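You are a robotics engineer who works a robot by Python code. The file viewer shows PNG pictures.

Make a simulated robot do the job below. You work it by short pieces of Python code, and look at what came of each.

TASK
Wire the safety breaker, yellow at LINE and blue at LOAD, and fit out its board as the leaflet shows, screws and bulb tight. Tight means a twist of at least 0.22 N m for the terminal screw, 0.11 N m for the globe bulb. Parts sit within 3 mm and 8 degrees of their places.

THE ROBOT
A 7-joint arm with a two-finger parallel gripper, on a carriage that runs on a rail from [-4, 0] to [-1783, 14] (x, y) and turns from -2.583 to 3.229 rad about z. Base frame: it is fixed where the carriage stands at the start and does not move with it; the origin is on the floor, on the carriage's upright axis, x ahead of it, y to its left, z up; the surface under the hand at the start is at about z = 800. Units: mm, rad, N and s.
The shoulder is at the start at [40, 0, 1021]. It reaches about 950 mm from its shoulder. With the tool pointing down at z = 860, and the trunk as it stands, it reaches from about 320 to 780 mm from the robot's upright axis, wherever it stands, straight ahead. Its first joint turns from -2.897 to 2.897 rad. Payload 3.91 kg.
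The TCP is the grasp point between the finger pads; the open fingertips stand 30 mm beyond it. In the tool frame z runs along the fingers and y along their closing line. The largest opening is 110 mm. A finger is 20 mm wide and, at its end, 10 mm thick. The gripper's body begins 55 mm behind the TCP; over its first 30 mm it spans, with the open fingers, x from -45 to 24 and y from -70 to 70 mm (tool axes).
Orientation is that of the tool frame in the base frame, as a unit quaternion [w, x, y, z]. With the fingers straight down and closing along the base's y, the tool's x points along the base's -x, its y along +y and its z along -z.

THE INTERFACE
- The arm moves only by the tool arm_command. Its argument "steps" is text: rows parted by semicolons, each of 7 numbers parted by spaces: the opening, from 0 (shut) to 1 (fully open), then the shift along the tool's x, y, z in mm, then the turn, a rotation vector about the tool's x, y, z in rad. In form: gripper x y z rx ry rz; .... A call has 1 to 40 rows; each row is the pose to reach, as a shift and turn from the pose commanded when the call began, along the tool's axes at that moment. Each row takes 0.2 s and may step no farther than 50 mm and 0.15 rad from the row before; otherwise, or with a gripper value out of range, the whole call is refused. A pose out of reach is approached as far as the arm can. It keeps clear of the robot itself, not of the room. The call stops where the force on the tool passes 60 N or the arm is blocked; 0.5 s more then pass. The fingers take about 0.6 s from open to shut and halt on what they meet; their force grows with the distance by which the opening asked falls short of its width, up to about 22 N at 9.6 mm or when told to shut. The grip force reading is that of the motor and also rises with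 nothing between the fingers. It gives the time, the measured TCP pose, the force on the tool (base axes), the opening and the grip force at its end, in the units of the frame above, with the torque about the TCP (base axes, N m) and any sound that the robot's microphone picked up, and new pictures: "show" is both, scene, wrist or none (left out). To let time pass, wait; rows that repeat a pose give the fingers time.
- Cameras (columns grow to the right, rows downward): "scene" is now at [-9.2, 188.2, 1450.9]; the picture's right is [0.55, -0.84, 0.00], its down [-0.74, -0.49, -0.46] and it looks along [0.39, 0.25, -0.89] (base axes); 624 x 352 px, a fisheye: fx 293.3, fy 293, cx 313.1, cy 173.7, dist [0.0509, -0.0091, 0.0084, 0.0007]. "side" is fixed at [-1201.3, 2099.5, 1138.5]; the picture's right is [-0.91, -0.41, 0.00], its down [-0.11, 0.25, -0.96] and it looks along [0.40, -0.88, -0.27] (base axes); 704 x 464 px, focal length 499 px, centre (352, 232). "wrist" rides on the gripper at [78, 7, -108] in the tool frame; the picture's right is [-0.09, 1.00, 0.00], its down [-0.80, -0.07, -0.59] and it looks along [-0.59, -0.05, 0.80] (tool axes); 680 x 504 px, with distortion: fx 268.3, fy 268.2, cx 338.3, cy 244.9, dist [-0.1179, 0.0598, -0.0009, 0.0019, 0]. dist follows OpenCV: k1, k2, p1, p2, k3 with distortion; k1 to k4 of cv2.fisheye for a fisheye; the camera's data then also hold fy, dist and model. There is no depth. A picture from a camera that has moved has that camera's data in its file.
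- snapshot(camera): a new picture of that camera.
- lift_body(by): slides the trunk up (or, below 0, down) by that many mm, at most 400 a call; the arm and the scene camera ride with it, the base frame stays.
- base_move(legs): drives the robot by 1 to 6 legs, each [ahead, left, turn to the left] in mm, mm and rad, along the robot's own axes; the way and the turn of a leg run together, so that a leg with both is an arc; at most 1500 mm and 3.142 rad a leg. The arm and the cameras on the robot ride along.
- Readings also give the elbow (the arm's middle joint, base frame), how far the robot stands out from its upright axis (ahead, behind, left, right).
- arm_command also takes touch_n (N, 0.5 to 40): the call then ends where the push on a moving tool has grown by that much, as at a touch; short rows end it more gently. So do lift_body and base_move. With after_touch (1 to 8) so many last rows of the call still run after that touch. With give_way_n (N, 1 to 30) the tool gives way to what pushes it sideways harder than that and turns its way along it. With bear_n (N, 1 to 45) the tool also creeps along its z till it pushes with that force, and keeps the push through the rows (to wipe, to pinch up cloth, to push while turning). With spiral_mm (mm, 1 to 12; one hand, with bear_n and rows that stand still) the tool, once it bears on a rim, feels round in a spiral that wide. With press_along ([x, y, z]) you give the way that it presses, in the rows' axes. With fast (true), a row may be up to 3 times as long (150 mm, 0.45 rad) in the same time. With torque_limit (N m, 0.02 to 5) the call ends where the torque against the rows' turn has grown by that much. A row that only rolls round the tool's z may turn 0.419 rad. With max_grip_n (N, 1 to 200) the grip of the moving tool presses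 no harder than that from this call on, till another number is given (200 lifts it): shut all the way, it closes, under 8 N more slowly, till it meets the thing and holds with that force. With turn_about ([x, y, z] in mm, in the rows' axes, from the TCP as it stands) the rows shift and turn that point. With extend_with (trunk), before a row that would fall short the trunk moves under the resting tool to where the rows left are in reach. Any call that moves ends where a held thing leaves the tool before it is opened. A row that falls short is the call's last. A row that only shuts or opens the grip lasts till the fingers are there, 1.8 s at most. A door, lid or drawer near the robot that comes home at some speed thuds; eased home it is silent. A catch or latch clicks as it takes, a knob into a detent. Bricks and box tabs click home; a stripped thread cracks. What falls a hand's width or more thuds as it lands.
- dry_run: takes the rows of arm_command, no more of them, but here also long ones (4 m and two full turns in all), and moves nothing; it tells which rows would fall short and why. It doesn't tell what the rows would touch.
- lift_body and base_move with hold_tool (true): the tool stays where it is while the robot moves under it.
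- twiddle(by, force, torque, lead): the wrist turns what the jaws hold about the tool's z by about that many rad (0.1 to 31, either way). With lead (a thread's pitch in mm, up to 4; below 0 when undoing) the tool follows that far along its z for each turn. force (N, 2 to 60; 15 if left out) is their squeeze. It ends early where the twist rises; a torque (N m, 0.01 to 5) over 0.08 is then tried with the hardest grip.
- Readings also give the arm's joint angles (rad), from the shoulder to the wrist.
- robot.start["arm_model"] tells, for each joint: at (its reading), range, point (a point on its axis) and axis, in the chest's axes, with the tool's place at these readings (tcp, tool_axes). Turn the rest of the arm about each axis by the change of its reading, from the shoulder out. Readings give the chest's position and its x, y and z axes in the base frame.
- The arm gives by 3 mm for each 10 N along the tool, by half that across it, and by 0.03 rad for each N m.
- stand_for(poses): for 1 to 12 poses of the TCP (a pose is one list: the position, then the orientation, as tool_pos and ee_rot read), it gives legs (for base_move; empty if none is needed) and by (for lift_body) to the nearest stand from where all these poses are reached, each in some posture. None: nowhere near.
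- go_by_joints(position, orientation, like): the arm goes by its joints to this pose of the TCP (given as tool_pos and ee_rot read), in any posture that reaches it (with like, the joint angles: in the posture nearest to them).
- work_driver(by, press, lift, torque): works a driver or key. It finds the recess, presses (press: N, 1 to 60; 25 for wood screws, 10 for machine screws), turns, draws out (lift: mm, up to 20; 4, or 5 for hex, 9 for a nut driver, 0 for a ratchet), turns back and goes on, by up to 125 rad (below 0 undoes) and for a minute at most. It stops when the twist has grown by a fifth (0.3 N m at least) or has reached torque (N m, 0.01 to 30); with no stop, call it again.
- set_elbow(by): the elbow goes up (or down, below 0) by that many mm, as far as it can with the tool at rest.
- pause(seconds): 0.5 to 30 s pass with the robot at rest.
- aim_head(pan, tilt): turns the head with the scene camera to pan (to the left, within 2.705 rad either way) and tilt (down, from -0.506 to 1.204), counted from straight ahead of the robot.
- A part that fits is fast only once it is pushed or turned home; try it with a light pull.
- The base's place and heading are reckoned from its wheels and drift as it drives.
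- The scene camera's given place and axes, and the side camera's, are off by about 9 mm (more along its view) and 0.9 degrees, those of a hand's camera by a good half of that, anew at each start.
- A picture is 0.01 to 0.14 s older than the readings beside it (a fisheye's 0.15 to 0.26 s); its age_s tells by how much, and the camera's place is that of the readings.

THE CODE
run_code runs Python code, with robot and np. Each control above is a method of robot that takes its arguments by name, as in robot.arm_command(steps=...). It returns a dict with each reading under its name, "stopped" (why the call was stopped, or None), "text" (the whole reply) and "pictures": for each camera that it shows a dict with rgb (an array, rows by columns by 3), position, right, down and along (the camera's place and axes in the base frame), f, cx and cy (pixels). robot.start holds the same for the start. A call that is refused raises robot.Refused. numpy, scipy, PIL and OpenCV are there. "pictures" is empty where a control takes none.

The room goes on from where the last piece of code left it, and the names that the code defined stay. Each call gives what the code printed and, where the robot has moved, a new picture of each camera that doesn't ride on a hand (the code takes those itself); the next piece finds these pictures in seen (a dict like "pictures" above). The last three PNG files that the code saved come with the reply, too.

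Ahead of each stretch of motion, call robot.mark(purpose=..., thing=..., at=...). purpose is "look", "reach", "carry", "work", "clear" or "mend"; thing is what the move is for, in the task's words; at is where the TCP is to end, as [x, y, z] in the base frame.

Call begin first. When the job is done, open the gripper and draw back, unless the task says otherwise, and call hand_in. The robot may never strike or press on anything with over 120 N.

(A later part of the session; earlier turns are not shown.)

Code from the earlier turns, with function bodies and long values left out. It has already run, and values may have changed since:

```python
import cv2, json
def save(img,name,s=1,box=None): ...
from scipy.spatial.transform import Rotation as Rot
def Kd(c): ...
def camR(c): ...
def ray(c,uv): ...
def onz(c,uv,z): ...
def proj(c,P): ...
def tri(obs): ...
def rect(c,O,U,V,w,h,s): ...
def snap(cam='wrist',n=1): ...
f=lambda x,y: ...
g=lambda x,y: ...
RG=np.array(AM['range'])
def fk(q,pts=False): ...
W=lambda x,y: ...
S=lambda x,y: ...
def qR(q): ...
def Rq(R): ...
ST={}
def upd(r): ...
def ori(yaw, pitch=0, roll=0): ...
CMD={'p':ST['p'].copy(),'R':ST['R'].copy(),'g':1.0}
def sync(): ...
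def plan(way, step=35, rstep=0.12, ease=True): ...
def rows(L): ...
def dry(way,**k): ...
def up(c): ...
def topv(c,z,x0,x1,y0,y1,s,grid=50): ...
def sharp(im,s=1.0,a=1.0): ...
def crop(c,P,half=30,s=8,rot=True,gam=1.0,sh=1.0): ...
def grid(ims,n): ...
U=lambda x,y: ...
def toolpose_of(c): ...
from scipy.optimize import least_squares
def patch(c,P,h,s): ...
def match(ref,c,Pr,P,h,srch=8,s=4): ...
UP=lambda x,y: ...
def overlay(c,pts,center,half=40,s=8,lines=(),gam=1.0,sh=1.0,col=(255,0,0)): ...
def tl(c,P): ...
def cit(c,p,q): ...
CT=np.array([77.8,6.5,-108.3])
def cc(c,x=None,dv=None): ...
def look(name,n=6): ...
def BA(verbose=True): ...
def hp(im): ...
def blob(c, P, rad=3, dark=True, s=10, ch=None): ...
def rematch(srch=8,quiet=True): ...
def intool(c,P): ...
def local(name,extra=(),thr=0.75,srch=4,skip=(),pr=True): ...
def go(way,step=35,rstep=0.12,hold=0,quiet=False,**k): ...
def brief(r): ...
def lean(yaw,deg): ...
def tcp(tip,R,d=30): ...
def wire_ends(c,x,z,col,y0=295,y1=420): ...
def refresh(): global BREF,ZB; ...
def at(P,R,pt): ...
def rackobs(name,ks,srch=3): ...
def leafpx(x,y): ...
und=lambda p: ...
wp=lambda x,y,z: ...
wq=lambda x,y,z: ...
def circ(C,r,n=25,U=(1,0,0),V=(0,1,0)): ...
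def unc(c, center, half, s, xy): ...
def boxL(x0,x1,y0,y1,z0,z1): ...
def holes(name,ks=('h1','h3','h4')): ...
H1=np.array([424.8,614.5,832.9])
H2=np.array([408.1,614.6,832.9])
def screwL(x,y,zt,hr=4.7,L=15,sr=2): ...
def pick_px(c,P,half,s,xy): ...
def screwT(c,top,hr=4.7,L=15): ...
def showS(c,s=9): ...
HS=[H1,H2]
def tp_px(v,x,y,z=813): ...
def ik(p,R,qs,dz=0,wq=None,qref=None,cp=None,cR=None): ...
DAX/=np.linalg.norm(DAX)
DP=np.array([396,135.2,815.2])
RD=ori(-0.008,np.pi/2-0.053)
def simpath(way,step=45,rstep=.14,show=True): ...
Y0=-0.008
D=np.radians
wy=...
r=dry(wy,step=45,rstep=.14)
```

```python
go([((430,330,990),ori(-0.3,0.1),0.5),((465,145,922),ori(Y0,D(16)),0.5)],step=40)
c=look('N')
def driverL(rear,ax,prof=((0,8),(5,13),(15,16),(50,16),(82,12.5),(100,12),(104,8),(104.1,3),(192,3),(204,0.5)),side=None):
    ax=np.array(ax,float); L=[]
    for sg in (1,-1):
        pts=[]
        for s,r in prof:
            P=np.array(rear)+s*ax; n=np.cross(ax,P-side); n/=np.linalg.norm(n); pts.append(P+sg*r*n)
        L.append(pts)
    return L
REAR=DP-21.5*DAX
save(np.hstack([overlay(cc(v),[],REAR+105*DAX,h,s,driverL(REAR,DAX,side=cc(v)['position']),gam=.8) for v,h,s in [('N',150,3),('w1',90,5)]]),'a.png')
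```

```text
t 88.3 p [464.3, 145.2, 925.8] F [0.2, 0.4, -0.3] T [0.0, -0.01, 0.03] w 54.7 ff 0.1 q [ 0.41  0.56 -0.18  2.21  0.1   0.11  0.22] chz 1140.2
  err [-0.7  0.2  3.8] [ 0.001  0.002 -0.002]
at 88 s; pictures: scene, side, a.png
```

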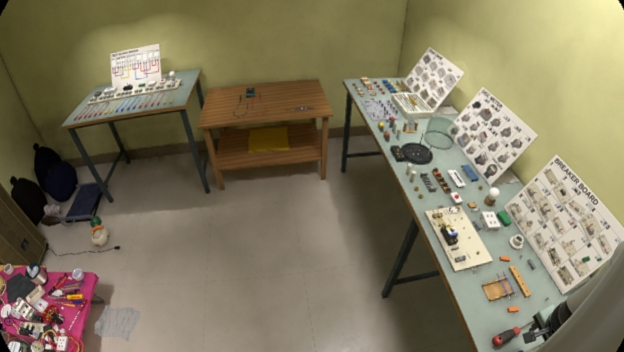

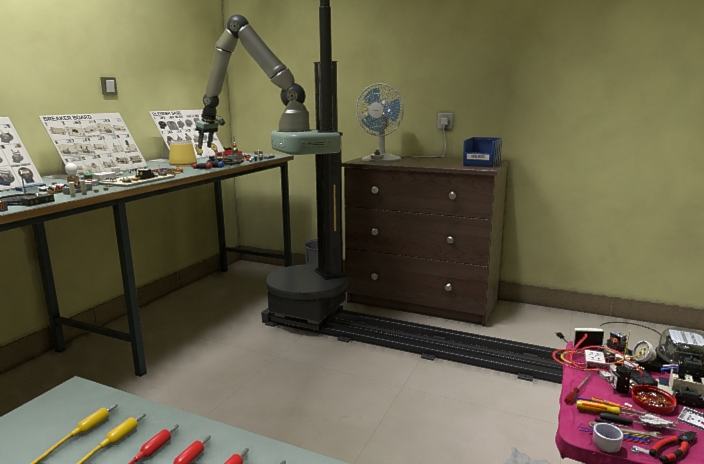

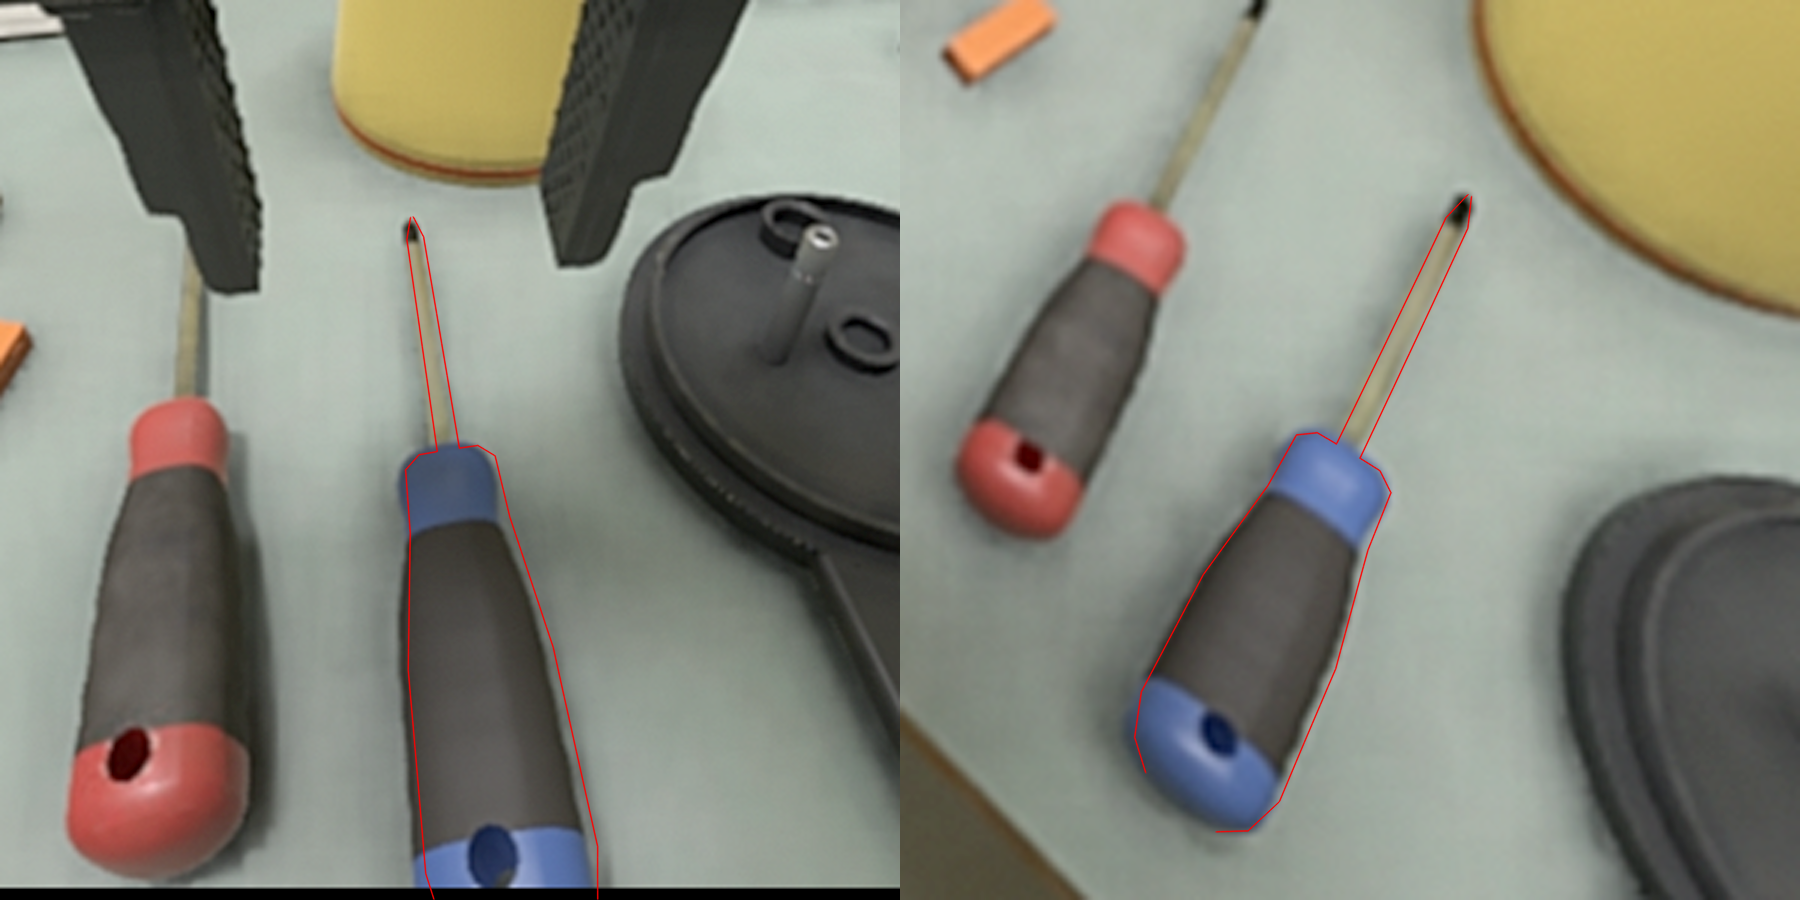

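```python
cN=cc('N'); Pc=REAR+105*DAX
print('tip',tri([(cc('B'),tp_px('B',320,152)),(cc('w1'),tp_px('w1',325,143)),(cN,unc(cN,Pc,150,3,(409,219)))]))
print('hole',tri([(cc('w1'),unc(cc('w1'),Pc,90,5,(1218-900,735))),(cN,unc(cN,Pc,150,3,(493,856)))]))
print(cN['tp']-CMD['p'])
DP=np.array([395,136.3,815.2]); Y0=-0.010; RD=ori(Y0,np.pi/2-0.053)
go([((440,136,865),ori(Y0,D(58)),0.47),((413,136.3,843),ori(Y0,D(76)),0.44),((388,136.3,828),RD,0.42),((382,136.3,818),RD,0.42)],step=25,rstep=.1,hold=1)
c=look('N2'); print(c['tp']-CMD['p'])
sc=snap('scene',4)
save(np.hstack([sharp(up(c))[150:504,160:520],cv2.resize(sc['rgb'][234:352,460:580],(360,354),interpolation=cv2.INTER_CUBIC)]),'a.png',2)
```

```text
tip (array([576.757, 134.51 , 806.251]), [array([0.3, 0.4]), array([ 0.3, -0.3]), array([-0.2,  0.4])])
hole (array([387.607, 140.051, 832.909]), [array([-0. , -0.1]), array([0.1, 0.2])])
[-0.081  0.361  2.96 ]
t 92.0 p [380.8, 136.9, 818.8] F [0.3, 0.8, -0.5] T [-0.03, 0.0, 0.0] w 45.6 ff 0.0 q [-0.05  1.5  -0.16  2.34  0.92 -1.84  0.64] chz 1138.4
  err [-1.2  0.6  0.8] [-0.003  0.004  0.002]
[-0.393  0.558  1.032]
at 92 s; pictures: scene, side, a.png
```

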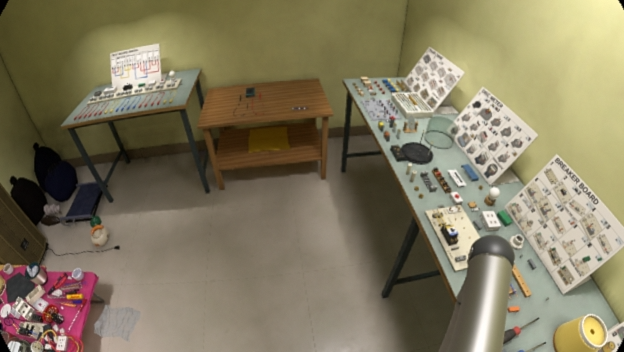

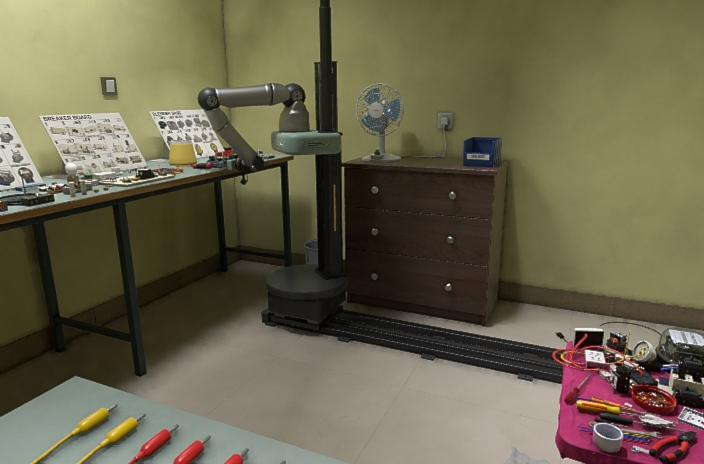

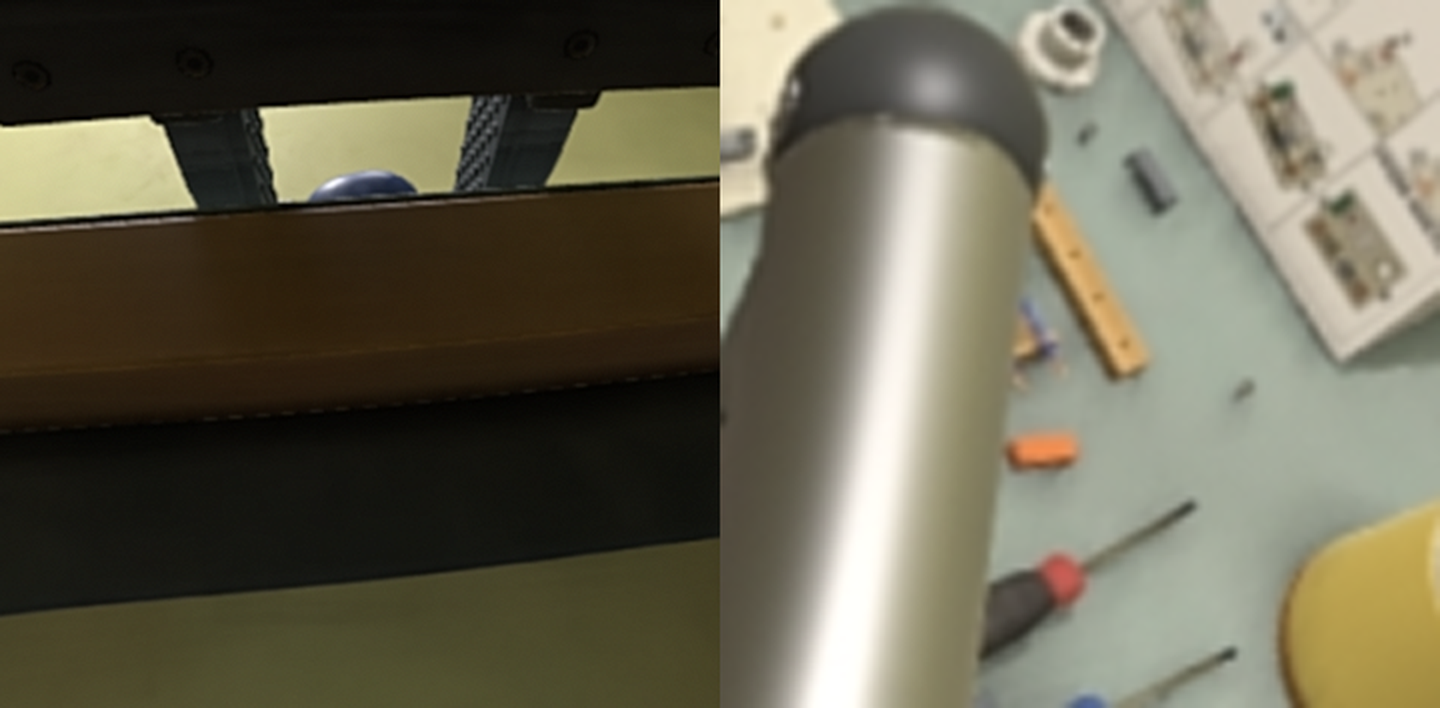

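```python
c=cc('N2'); d=ray(c,(679-(160+360/2),503-(150+198/2)))[0]; print('edge z',c['position']+d*(346.7-c['position'][0])/d[0])
DPc=np.array([395.8,135.9,814.0])
r=go([((386,135.9,814.6),RD,0.42),(DPc,RD,0.42)],step=5,touch_n=5)
r=go([(None,None,0)],hold=1)
```

```text
edge z [346.7   141.299 798.416]
t 93.3 p [396.7, 134.5, 815.5] F [0.2, -0.1, -0.2] T [-0.01, -0.03, -0.03] w 45.6 ff 0.0 q [-0.16  1.52 -0.26  2.32  0.94 -1.71  0.71] chz 1135.8
  err [ 0.9 -1.4  1.5] [-0.003  0.004  0.002]
t 94.0 p [396.6, 134.4, 815.8] F [0.4, -1.1, 0.4] T [0.0, -0.01, -0.02] w 33.0 ff 22.7 q [-0.16  1.52 -0.26  2.32  0.95 -1.71  0.71] chz 1135.7
  > mean force: [0.21, -0.64, 0.28]
  err [ 0.8 -1.5  1.8] [-0.004  0.004  0.   ]
at 94 s; pictures: scene, side
```

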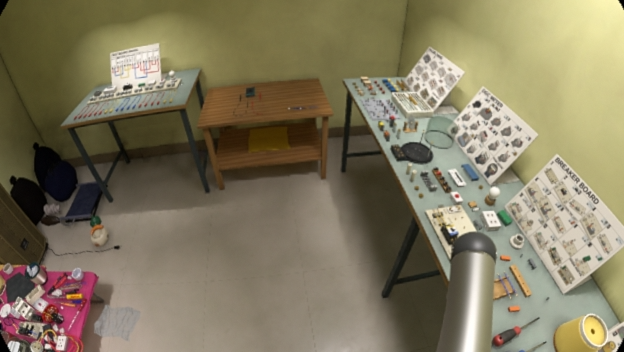

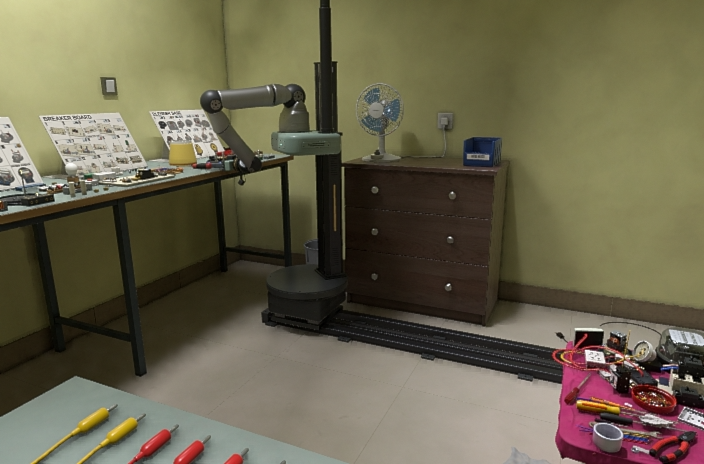

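```python
DGRIP=dict(p=CMD['p'].copy(),R=CMD['R'].copy(),rp=ST['p'].copy())
DT=np.array([0,0,181.])
RU=lean(0,0)
wy=[((393,136,835),RD,0),((392,150,872),RD,0),((400,280,905),ori(0,D(84)),0),((420,440,1025),ori(0,D(45)),0),((426,600,1072),ori(0,D(6)),0),((424.8,614.5,1062),RU,0),((424.8,614.5,1040),RU,0)]
dry(wy,step=35,rstep=.1)
for p,R,g in plan(wy,35,.1)[::2]: print(p.round(),(p+R@DT).round(),end=' | ')
```

```text
24 every row is in reach
[393. 136. 835.] [574. 134. 825.] | [392. 150. 872.] [573. 148. 862.] | [396. 215. 888.] [576. 214. 874.] | [400. 280. 905.] [580. 280. 886.] | [406. 326. 939.] [579. 326. 886.] | [411. 371. 974.] [571. 371. 888.] | [ 417.  417. 1008.] [557. 417. 893.] | [ 421.  463. 1032.] [536. 463. 892.] | [ 423.  509. 1045.] [508. 509. 886.] | [ 424.  554. 1059.] [478. 554. 886.] | [ 426.  600. 1072.] [445. 600. 892.] | [ 425.  614. 1062.] [425. 614. 881.] |
at 94 s; pictures: scene, side
```

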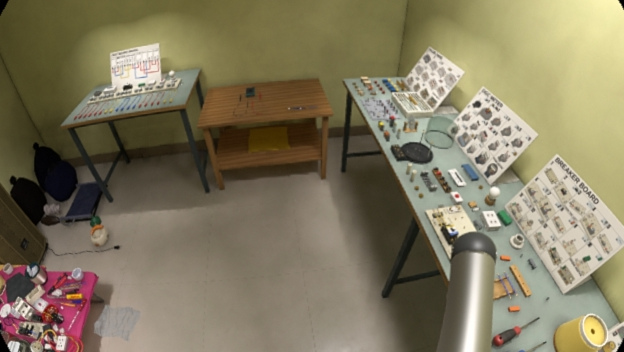

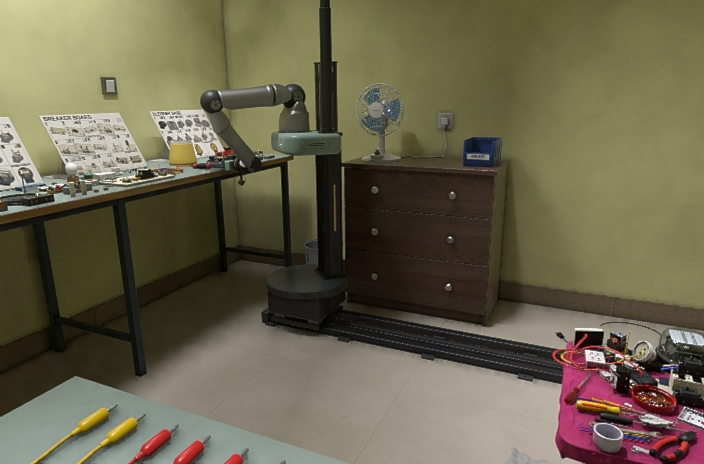

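```python
robot.mark(purpose='carry',thing='screwdriver',at=[424.8,614.5,1040])
go(wy[:1],step=10,quiet=True); go(wy[1:],step=35,rstep=.1)
look('P',10); c=local('P')
Lr=driverL(tl(c,[0,0,-22]),c['tR'][:,2],side=c['position'])
save(np.hstack([overlay(c,[H1+[0,0,8.5],H2+[0,0,8.5]],tl(c,[0,0,80]),100,4,Lr,gam=.8),overlay(c,[H1+[0,0,8.5],H2+[0,0,8.5],tl(c,DT)],tl(c,[0,0,181]),25,16,[],gam=.7)]),'a.png')
```

```text
t 100.1 p [424.5, 614.5, 1041.9] F [-0.1, 0.0, -0.5] T [-0.02, -0.02, 0.0] w 32.9 ff 22.2 q [ 0.13  1.13  0.73  0.76  2.49 -1.42 -1.93] chz 1135.7
  err [-0.3  0.   1.9] [0.    0.    0.003]
P dv [-0.001 -0.001  0.001  0.292 -0.351 -0.12 ] {'LINE': 0.1, 'LOAD': 0.1, 'LAMP': 0.1, 'LIGHT': 0.1, 'FUSE': 0.1, 'cFR': 0.1, 'cFL': 0.2} tp [ 425.856  613.467 1041.837] tp-cmd [ 1.056 -1.033  1.837] rot [-0.078 -0.079  0.168]
at 100 s; pictures: scene, side, a.png
```

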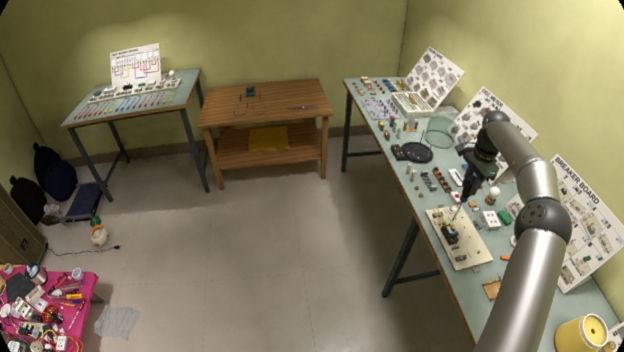

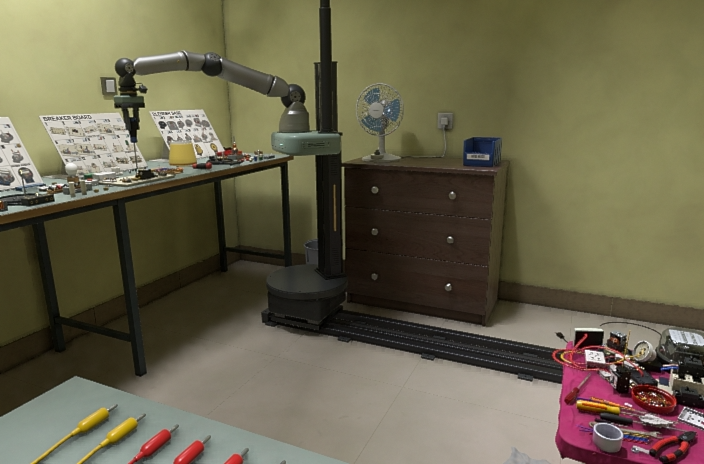

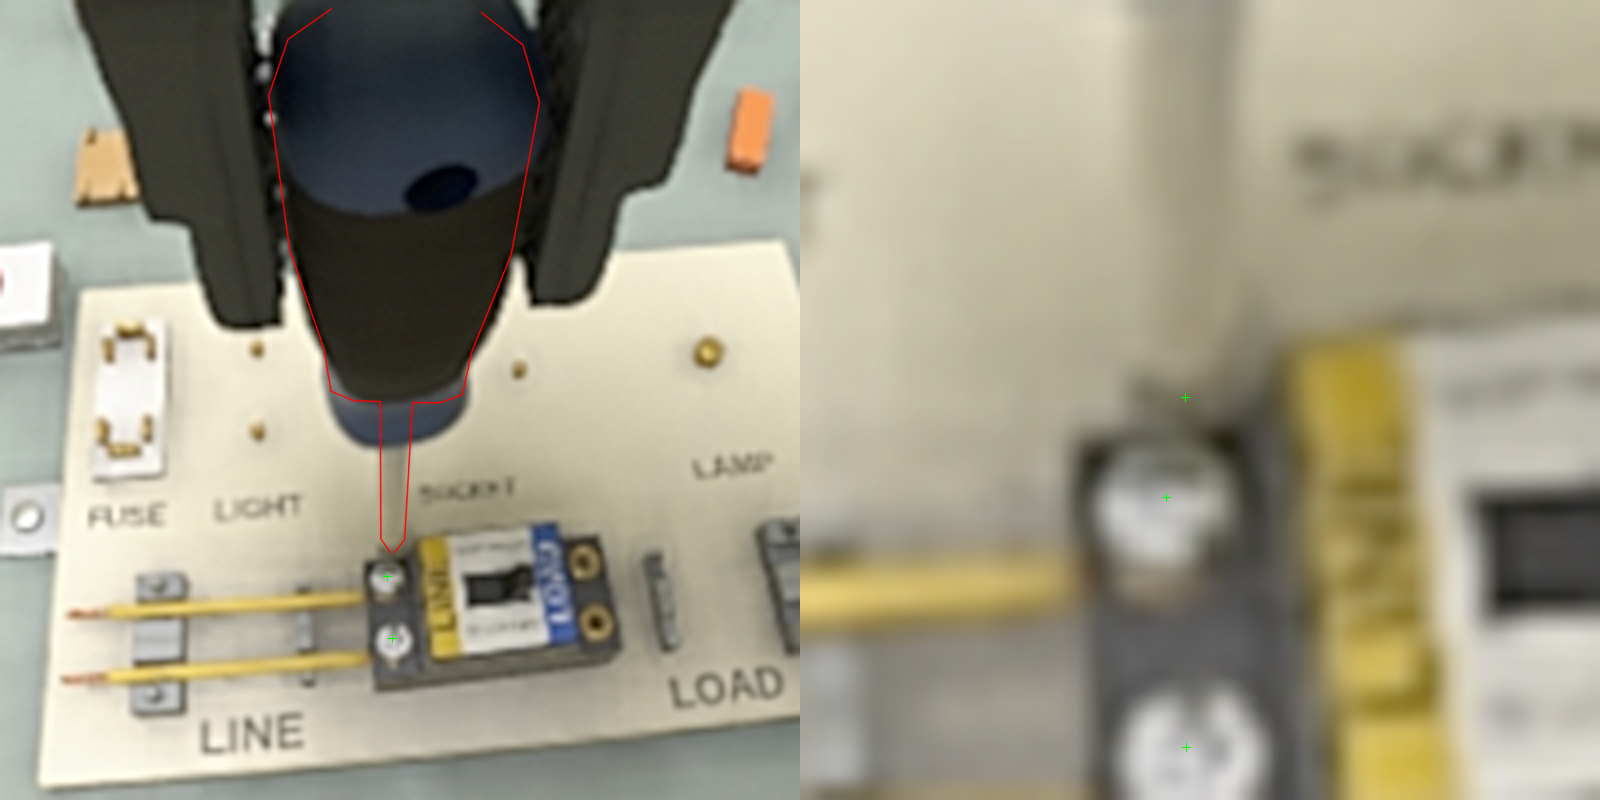

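```python
robot.mark(purpose='work',thing='terminal screw',at=[424.8,614.5,1022])
d=H1+[0,0,8.5+6]-tl(c,DT); print(d)
go([(CMD['p']+d,None,0)],step=7)
look('P2',12); c=local('P2'); print(tl(c,DT)-H1)
def tipL(c,DT): return [tl(c,circ(DT-[0,0,12],3)),tl(c,circ(DT-[0,0,5],2.7))]
save(np.hstack([overlay(c,[H1+[0,0,8.5],H2+[0,0,8.5],tl(c,DT)],tl(c,DT),18,18,tipL(c,DT),gam=.8),crop(c,tl(c,DT),18,18,gam=.8)]),'a.png')
```

```text
[ -1.304   1.279 -13.437]
t 100.9 p [424.9, 616.7, 1028.7] F [0.1, 0.0, -1.0] T [0.0, 0.04, 0.03] w 32.9 ff 22.0 q [ 0.13  1.14  0.72  0.77  2.48 -1.4  -1.93] chz 1135.7
  err [1.404 0.921 2.137] [0.    0.    0.003]
P2 dv [-0.001 -0.001  0.     0.53  -0.406  0.272] {'LINE': 0.1, 'LOAD': 0.1, 'LAMP': 0.1, 'LIGHT': 0.0, 'FUSE': 0.1, 'cFR': 0.1, 'cFL': 0.2} tp [ 424.694  616.094 1028.569] tp-cmd [1.199 0.315 2.006] rot [-0.09  -0.192  0.179]
[ 0.501  1.309 14.67 ]
at 101 s; pictures: scene, side, a.png
```

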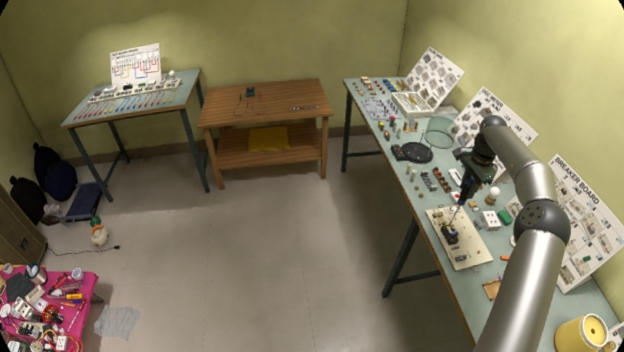

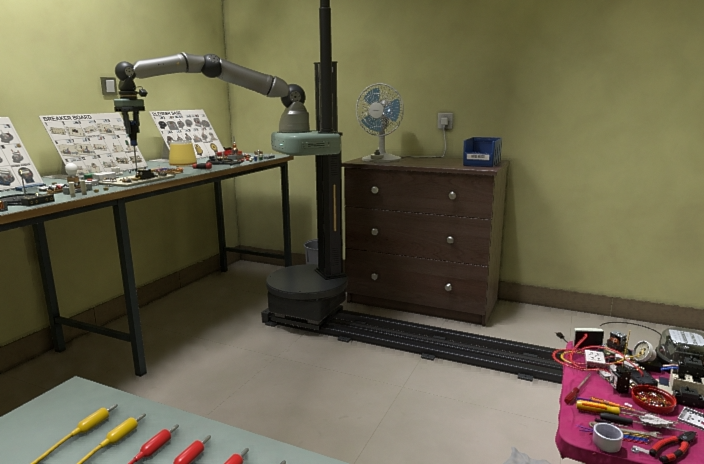

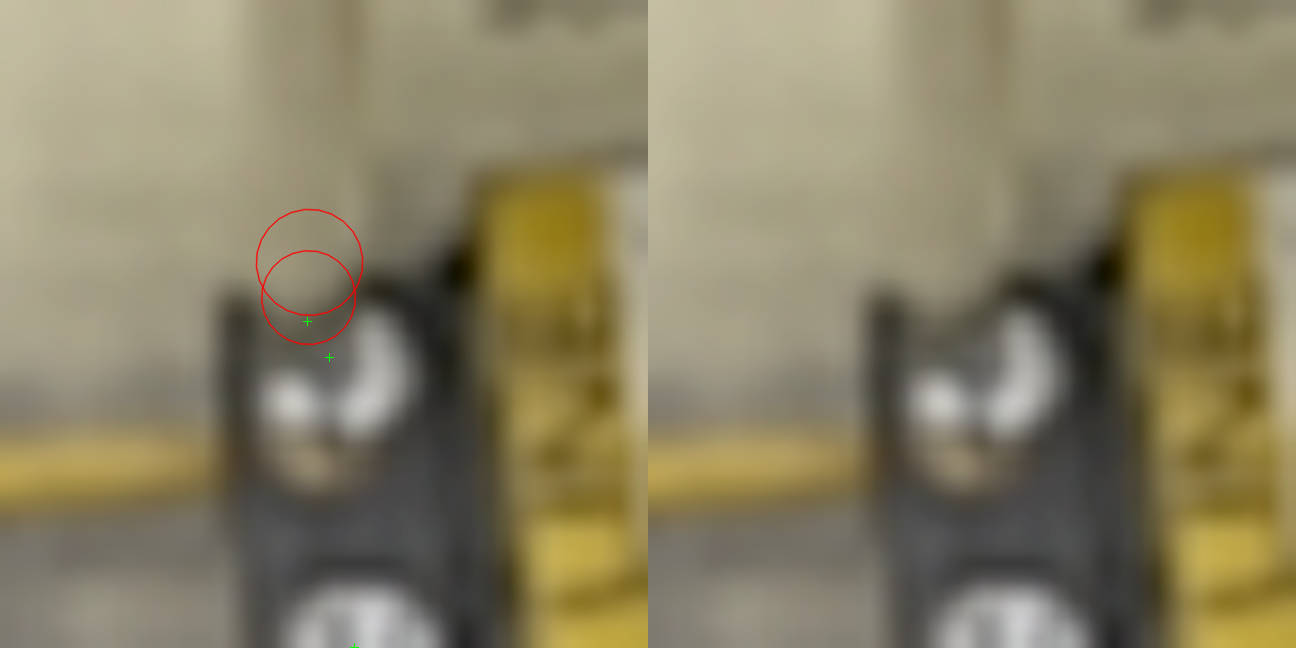

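```python
DT=np.array([0,0.6,181.])
go([(CMD['p']+[-0.5,-1.7,-0.5],None,0)],quiet=True)
r=upd(robot.work_driver(by=60,press=10,lift=4,torque=0.30)); print(r['text']); sync()
look('P3',8); c=local('P3'); print(tl(c,DT)-H1)
save(crop(c,tl(c,DT),40,9,gam=.8),'a.png')
```

```text
clock: 165.4
tool_pos: [422.8, 615.5, 1024.1]
ee_rot: [0.0, 0.797, -0.603, 0.003]
wrist_force: [0.6, -0.2, -0.8]
torque: [-0.01, 0.01, -0.01]
gripper_width: 32.9
finger_force: 22.2
joint angles: [0.113, 1.134, 0.681, 0.778, 2.515, -1.379, 2.506]
elbow: [273.2, 286.4, 1270.5]
trunk travel left (down, up): [-580.0, 10.0]
robot x, y, heading: [-3.5, 0.2, 0.859]
stands out: [802.0, 1386.0, 1590.0, 233.0]
chest position: [-0.3, 0.4, 1136.8]
chest axes: [[0.6567, 0.7541, 0.0], [-0.7541, 0.6567, 0.0], [0.0, 0.0, 1.0]]
head pan, tilt: [0.548, 0.721]
turned: 7.557
P3 dv [ 0.001  0.001  0.    -0.549  0.31   0.609] {'LOAD': 0.1, 'SOCKET': 0.1, 'LIGHT': 0.1, 'FUSE': 0.3} tp [ 422.38   614.713 1025.59 ] tp-cmd [-0.42  -0.787  1.49 ] rot [ 0.074  0.009 -0.016]
[-2.16  -0.372 11.69 ]
at 165 s; pictures: scene, side, a.png
```

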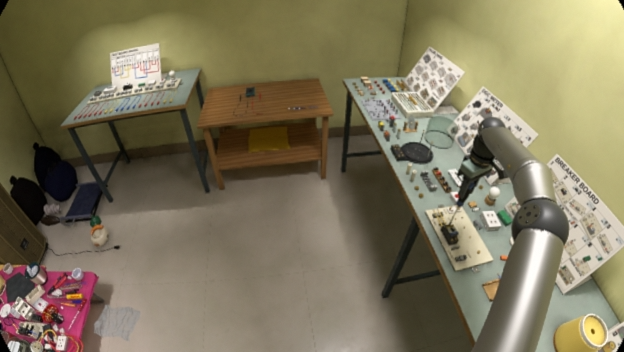

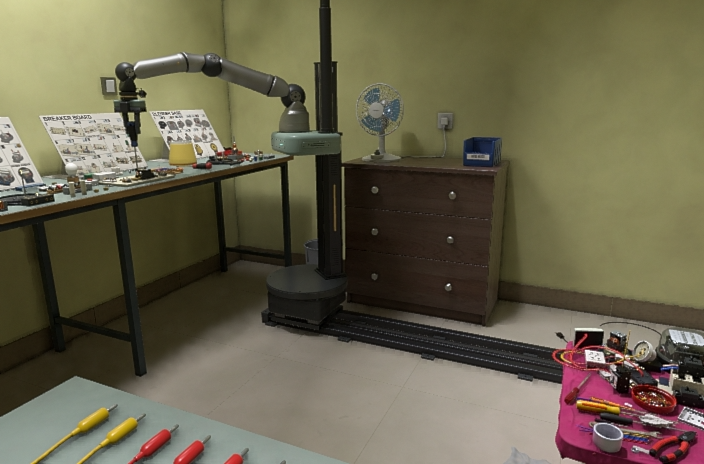

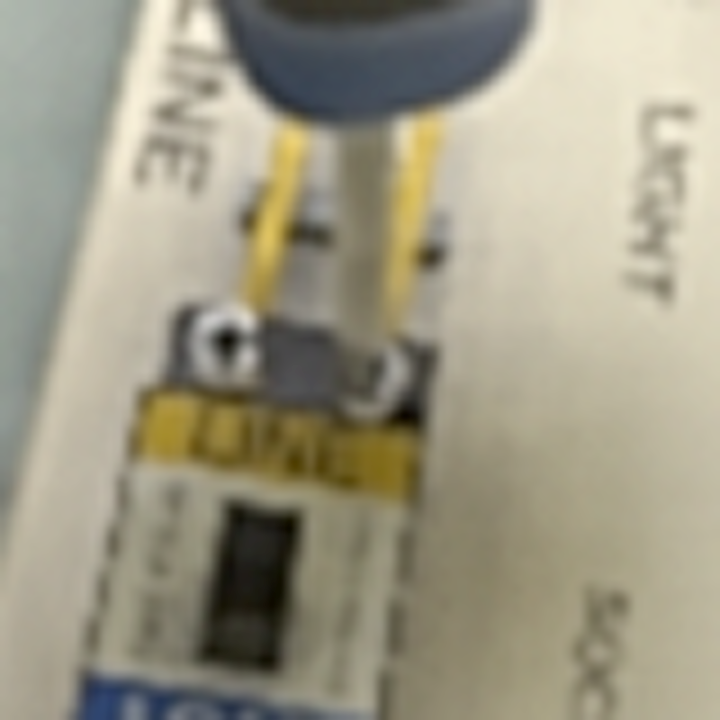

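```python
print(r['stopped'],[k for k in r])
def showT(c,Hs,name='a.png'):
    save(np.hstack([overlay(c,[H+[0,0,7.5] for H in Hs]+[tl(c,DT)],tl(c,DT),18,14,tipL(c,DT),gam=.8),crop(c,tl(c,DT),18,14,gam=.8)]),name)
showT(c,HS,'b.png')
go([(CMD['p']+[1.7,0.2,0.5],None,0)],quiet=True)
def drive(by=60,torque=0.30,press=10,lift=4):
    t0=ST['r']['clock']; r=upd(robot.work_driver(by=by,press=press,lift=lift,torque=torque)); brief(r); print('stopped:',r['stopped'],'dt',r['clock']-t0); sync(); return r
r=drive()
look('P4',8); c=local('P4'); print(tl(c,DT)-H1); showT(c,HS)
```

```text
None ['stopped', 'text', 'clock', 'tool_pos', 'ee_rot', 'wrist_force', 'torque', 'gripper_width', 'finger_force', 'joint angles', 'elbow', 'trunk travel left (down, up)', 'robot x, y, heading', 'stands out', 'chest position', 'chest axes', 'head pan, tilt', 'turned', 'pictures']
t 223.3 p [424.8, 614.6, 1024.0] F [1.1, 0.4, -1.2] T [0.01, 0.01, 0.0] w 32.9 ff 21.7 q [ 0.14  1.16  0.78  0.77  2.42 -1.41  2.45] chz 1133.4
  > turned: 9.477
stopped: None dt 57.20000000000002
P4 dv [-0.001  0.001  0.002 -0.661 -0.952  0.067] {'LOAD': 0.2, 'SOCKET': 0.1, 'LIGHT': 0.1, 'FUSE': 0.2} tp [ 424.127  613.889 1024.798] tp-cmd [-0.673 -0.711  0.798] rot [ 0.105 -0.072 -0.007]
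[-0.828 -1.497 10.899]
at 223 s; pictures: scene, side, b.png, a.png
```

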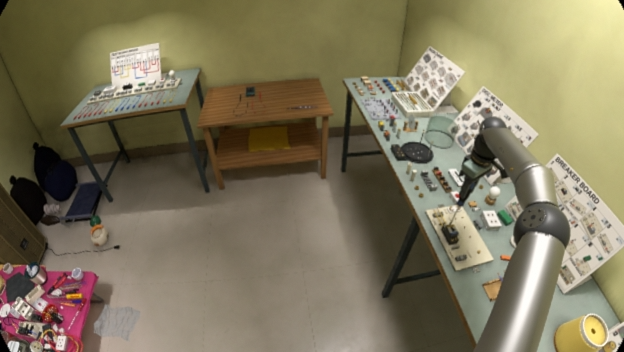

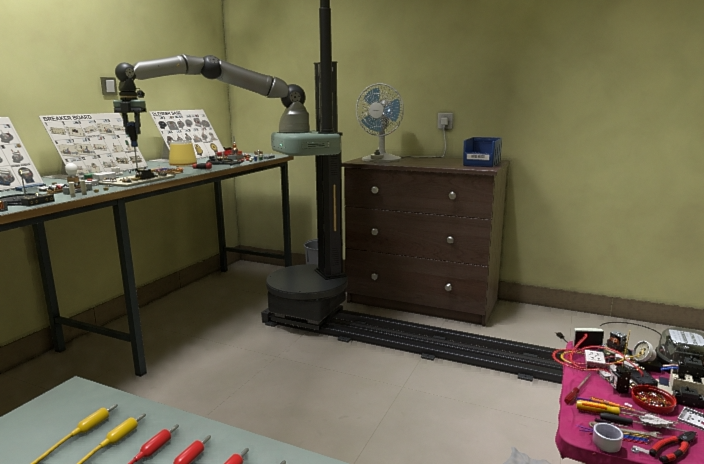

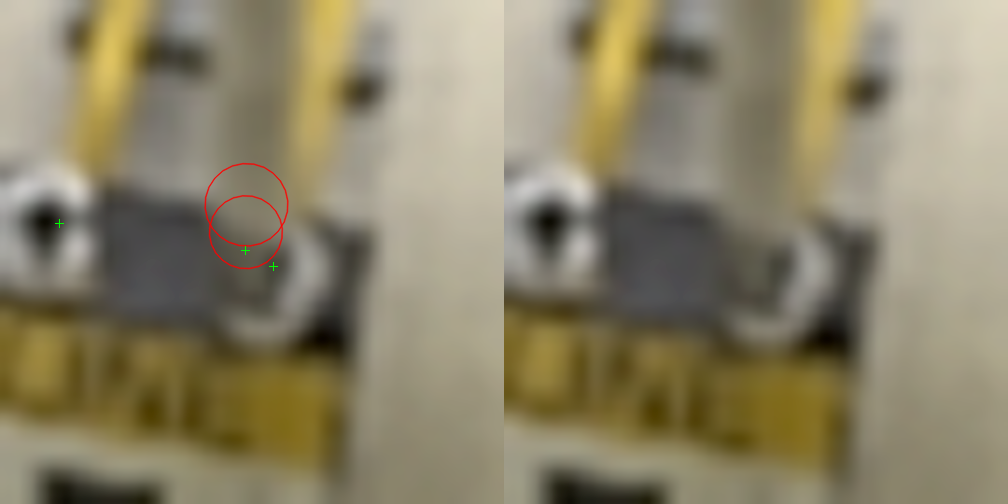

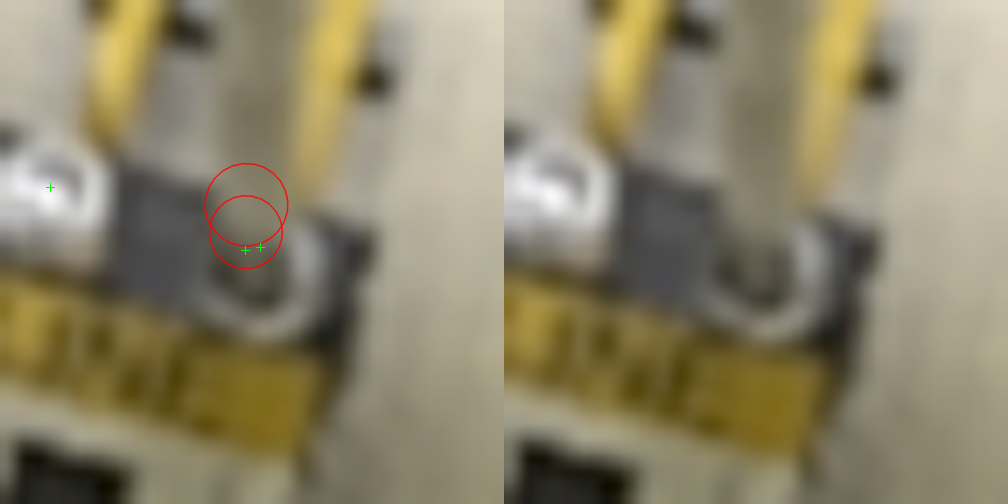

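```python
DT=np.array([0,0.0,181.])
r=drive()
look('P5',8); c=local('P5'); print(tl(c,DT)-H1); showT(c,HS)
```

```text
t 230.4 p [424.9, 612.7, 1019.1] F [-0.2, -0.9, 0.8] T [-0.07, 0.07, 0.02] w 33.3 ff 22.3 q [ 0.25  1.3   1.23  0.78  2.01 -1.52 -1.61] chz 1133.3
  > turned: 0.559
  > stopped: the twist has grown
stopped: the twist has grown dt 7.099999999999994
P5 dv [ 0.    -0.     0.001  0.071  0.616  0.207] {'LINE': 0.2, 'LOAD': 0.1, 'LAMP': 0.1, 'LIGHT': 0.0, 'FUSE': 0.1, 'cFR': 0.1, 'cFL': 0.2} tp [ 426.352  613.873 1019.698] tp-cmd [1.452 1.173 0.598] rot [0.026 0.04  0.107]
[0.45  0.642 5.806]
at 230 s; pictures: scene, side, a.png
```

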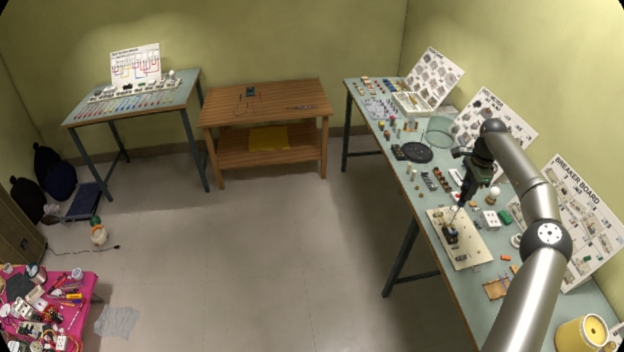

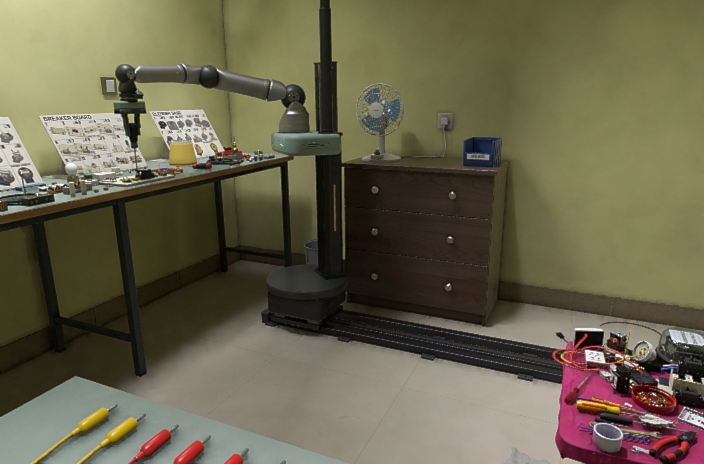

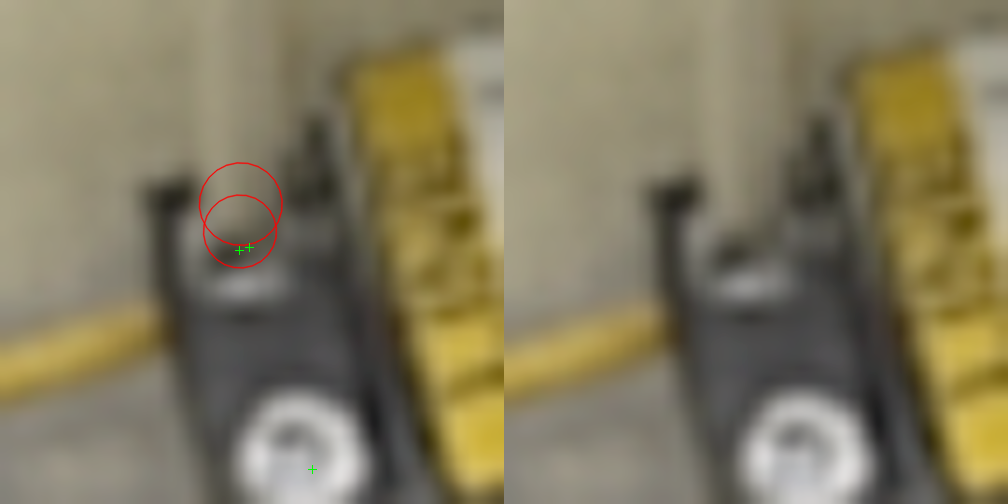

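```python
save(np.hstack([crop(cc(v),tl(cc(v),[0,0,25]),65,3,gam=.5) for v in ['P2','P3','P4','P5']]),'a.png')
```

```text
at 230 s; pictures: a.png
```

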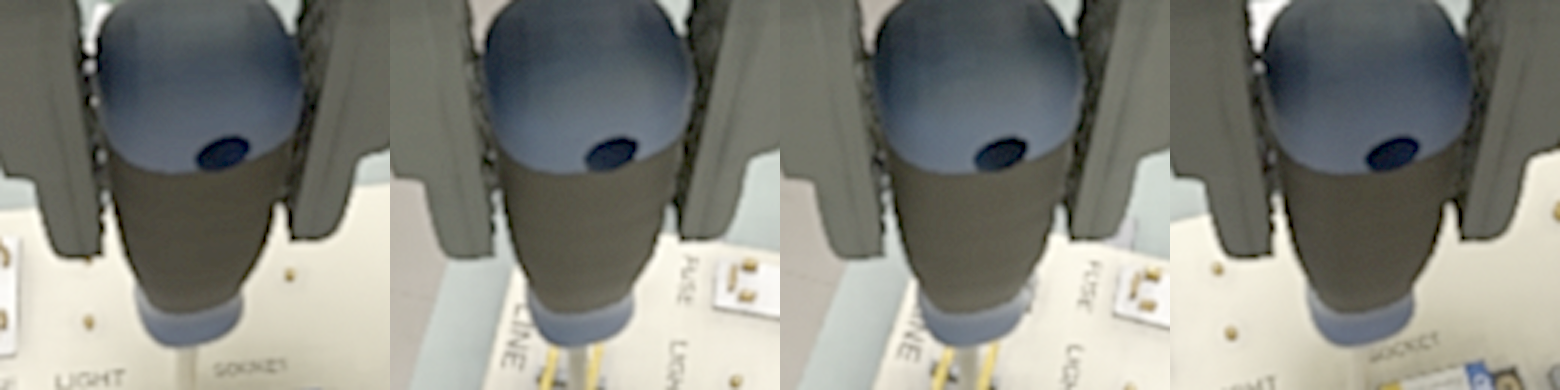

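```python
def rollrows(a,n,z=0): return '; '.join('0 0 0 %.3f 0 0 %.4f'%(z,a*(i+1)/n) for i in range(n))
r=upd(robot.arm_command(steps='0 0 0 0 0 0 0; 0 0 0 0 0 0 0; 0 0 0 0 0 0 0; 0 0 0 0 0 0 0; 0 0 0 0 0 0 0',bear_n=10)); brief(r)
r=upd(robot.arm_command(steps=rollrows(0.45,30),bear_n=10,torque_limit=0.28)); brief(r); sync()
look('P6',8); c=local('P6'); print(tl(c,DT)-H1)
```

```text
t 231.5 p [424.8, 614.3, 1019.3] F [-0.2, 0.6, 10.0] T [0.06, 0.09, 0.04] w 32.8 ff 22.4 q [ 0.26  1.3   1.23  0.8   2.01 -1.52 -1.6 ] chz 1133.4
  > mean force: [-0.75, -0.21, 7.89]
t 234.2 p [424.4, 614.4, 1019.3] F [0.4, 1.1, -0.4] T [0.02, -0.02, 0.14] w 32.9 ff 21.7 q [ 0.26  1.29  1.22  0.81  2.02 -1.51 -1.47] chz 1133.2
  > stopped in row 11: the torque grew by the amount asked; the commanded pose is now the measured one
P6 dv [-0.001 -0.001 -0.     0.773 -0.079  1.14 ] {'LINE': 0.2, 'LOAD': 0.1, 'LAMP': 0.2, 'LIGHT': 0.1, 'FUSE': 0.1, 'cFR': 0.2, 'cFL': 0.1} tp [ 425.79   613.076 1019.44 ] tp-cmd [ 1.39  -1.324  0.14 ] rot [-0.031 -0.004  0.11 ]
[0.637 0.737 5.554]
at 234 s; pictures: scene, side
```

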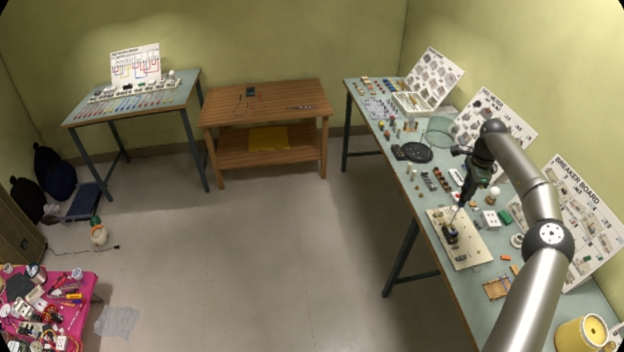

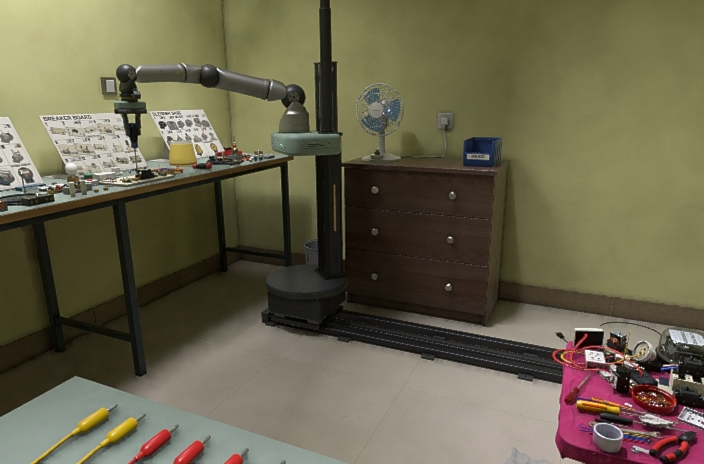

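```python
robot.mark(purpose='work',thing='terminal screw',at=[408.1,614.6,1022])
Rn=CMD['R']@Rot.from_rotvec([0,0,-0.03]).as_matrix()
tip=tl(c,DT); d=H2+[0,0,15]-tip; d[:2]+=[0.6,0.7]
go([(CMD['p']+[0,0,1],Rn,0),(CMD['p']+[0,0,11],Rn,0),(CMD['p']+d+[0,0,1.5],Rn,0)],step=8)
look('Q',10); c=local('Q'); print(tl(c,DT)-H2); showT(c,HS)
```

```text
t 235.8 p [409.0, 614.6, 1030.6] F [-0.4, 0.0, -1.5] T [-0.01, -0.02, 0.02] w 32.9 ff 21.6 q [ 0.27  1.26  1.23  0.87  2.03 -1.51 -1.45] chz 1133.4
  err [1.337 0.137 0.354] [-0.002  0.002 -0.002]
Q dv [-0.002 -0.001  0.001  0.559 -0.545  0.295] {'LINE': 0.1, 'LOAD': 0.1, 'LAMP': 0.2, 'LIGHT': 0.1, 'FUSE': 0.0, 'cFR': 0.2, 'cFL': 0.2} tp [ 409.13   613.778 1029.925] tp-cmd [ 1.467 -0.685 -0.321] rot [-0.065 -0.015 -0.185]
[ 0.725  1.233 16.037]
at 236 s; pictures: scene, side, a.png
```

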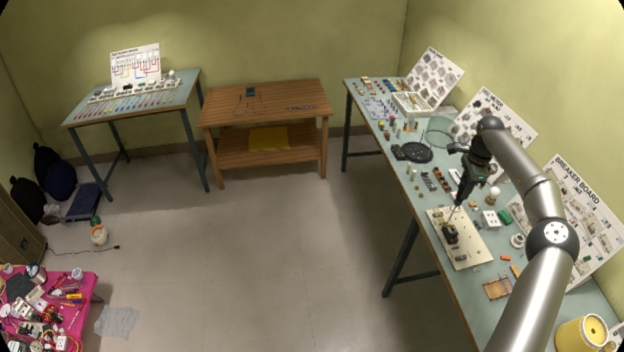

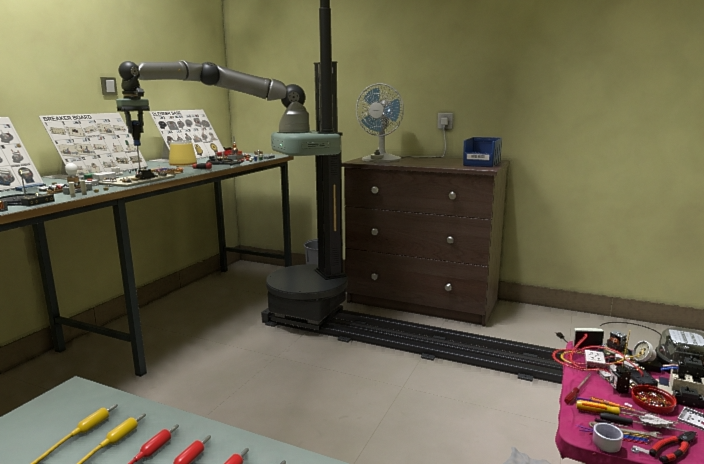

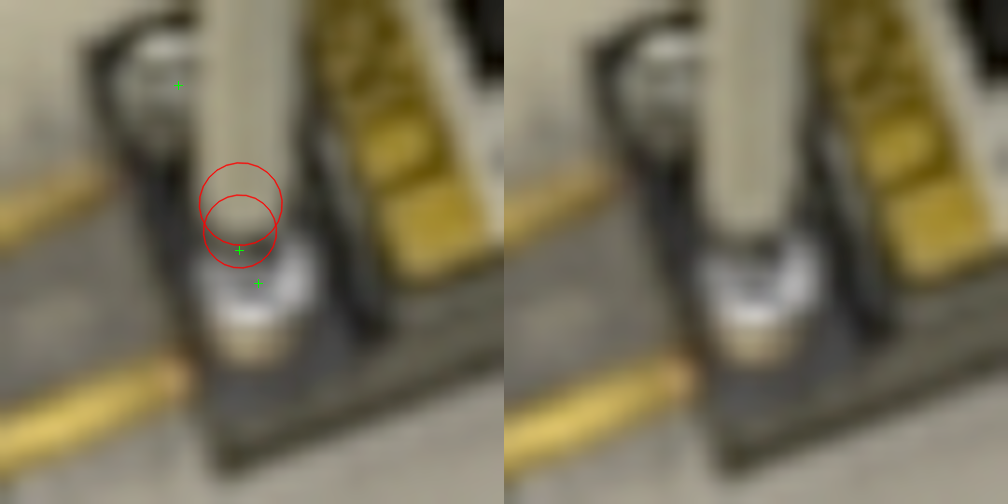

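```python
r=drive()
look('Q2',8); c=local('Q2'); print(tl(c,DT)-H2); showT(c,HS,'b.png')
e=tl(c,DT)-H2
if not r['stopped'] and np.hypot(e[0],e[1])<2.2:
    r=drive()
    look('Q3',8); c=local('Q3'); print(tl(c,DT)-H2); showT(c,HS)
```

```text
t 290.3 p [407.2, 614.1, 1026.1] F [-0.3, -0.2, -1.4] T [-0.01, 0.02, -0.02] w 32.7 ff 21.8 q [ 0.14  1.12  0.75  0.85  2.46 -1.37  2.3 ] chz 1133.4
  > turned: 18.117
stopped: None dt 54.5
Q2 dv [-0.     0.     0.001 -0.116 -0.384  0.007] {'LOAD': 0.1, 'SOCKET': 0.1, 'LIGHT': 0.1, 'FUSE': 0.1} tp [ 407.406  614.42  1026.772] tp-cmd [0.206 0.32  0.672] rot [ 0.045  0.119 -0.022]
[-0.171 -1.382 12.877]
t 312.2 p [408.2, 615.2, 1019.4] F [-0.2, -0.4, -0.1] T [0.01, 0.07, -0.02] w 33.0 ff 21.9 q [ 0.22  1.2   1.02  0.87  2.21 -1.42  0.28] chz 1133.2
  > turned: 7.487
  > stopped: the twist has grown
stopped: the twist has grown dt 21.899999999999977
Q3 dv [-0.002 -0.001  0.     0.24  -1.334  0.347] {'LINE': 0.2, 'LAMP': 0.1, 'SOCKET': 0.1, 'LIGHT': 0.0, 'FUSE': 0.0, 'cFL': 0.2} tp [ 408.835  614.113 1019.61 ] tp-cmd [ 0.635 -1.087  0.21 ] rot [ 0.021 -0.084 -0.013]
[1.567 0.754 5.716]
at 312 s; pictures: scene, side, b.png, a.png
```

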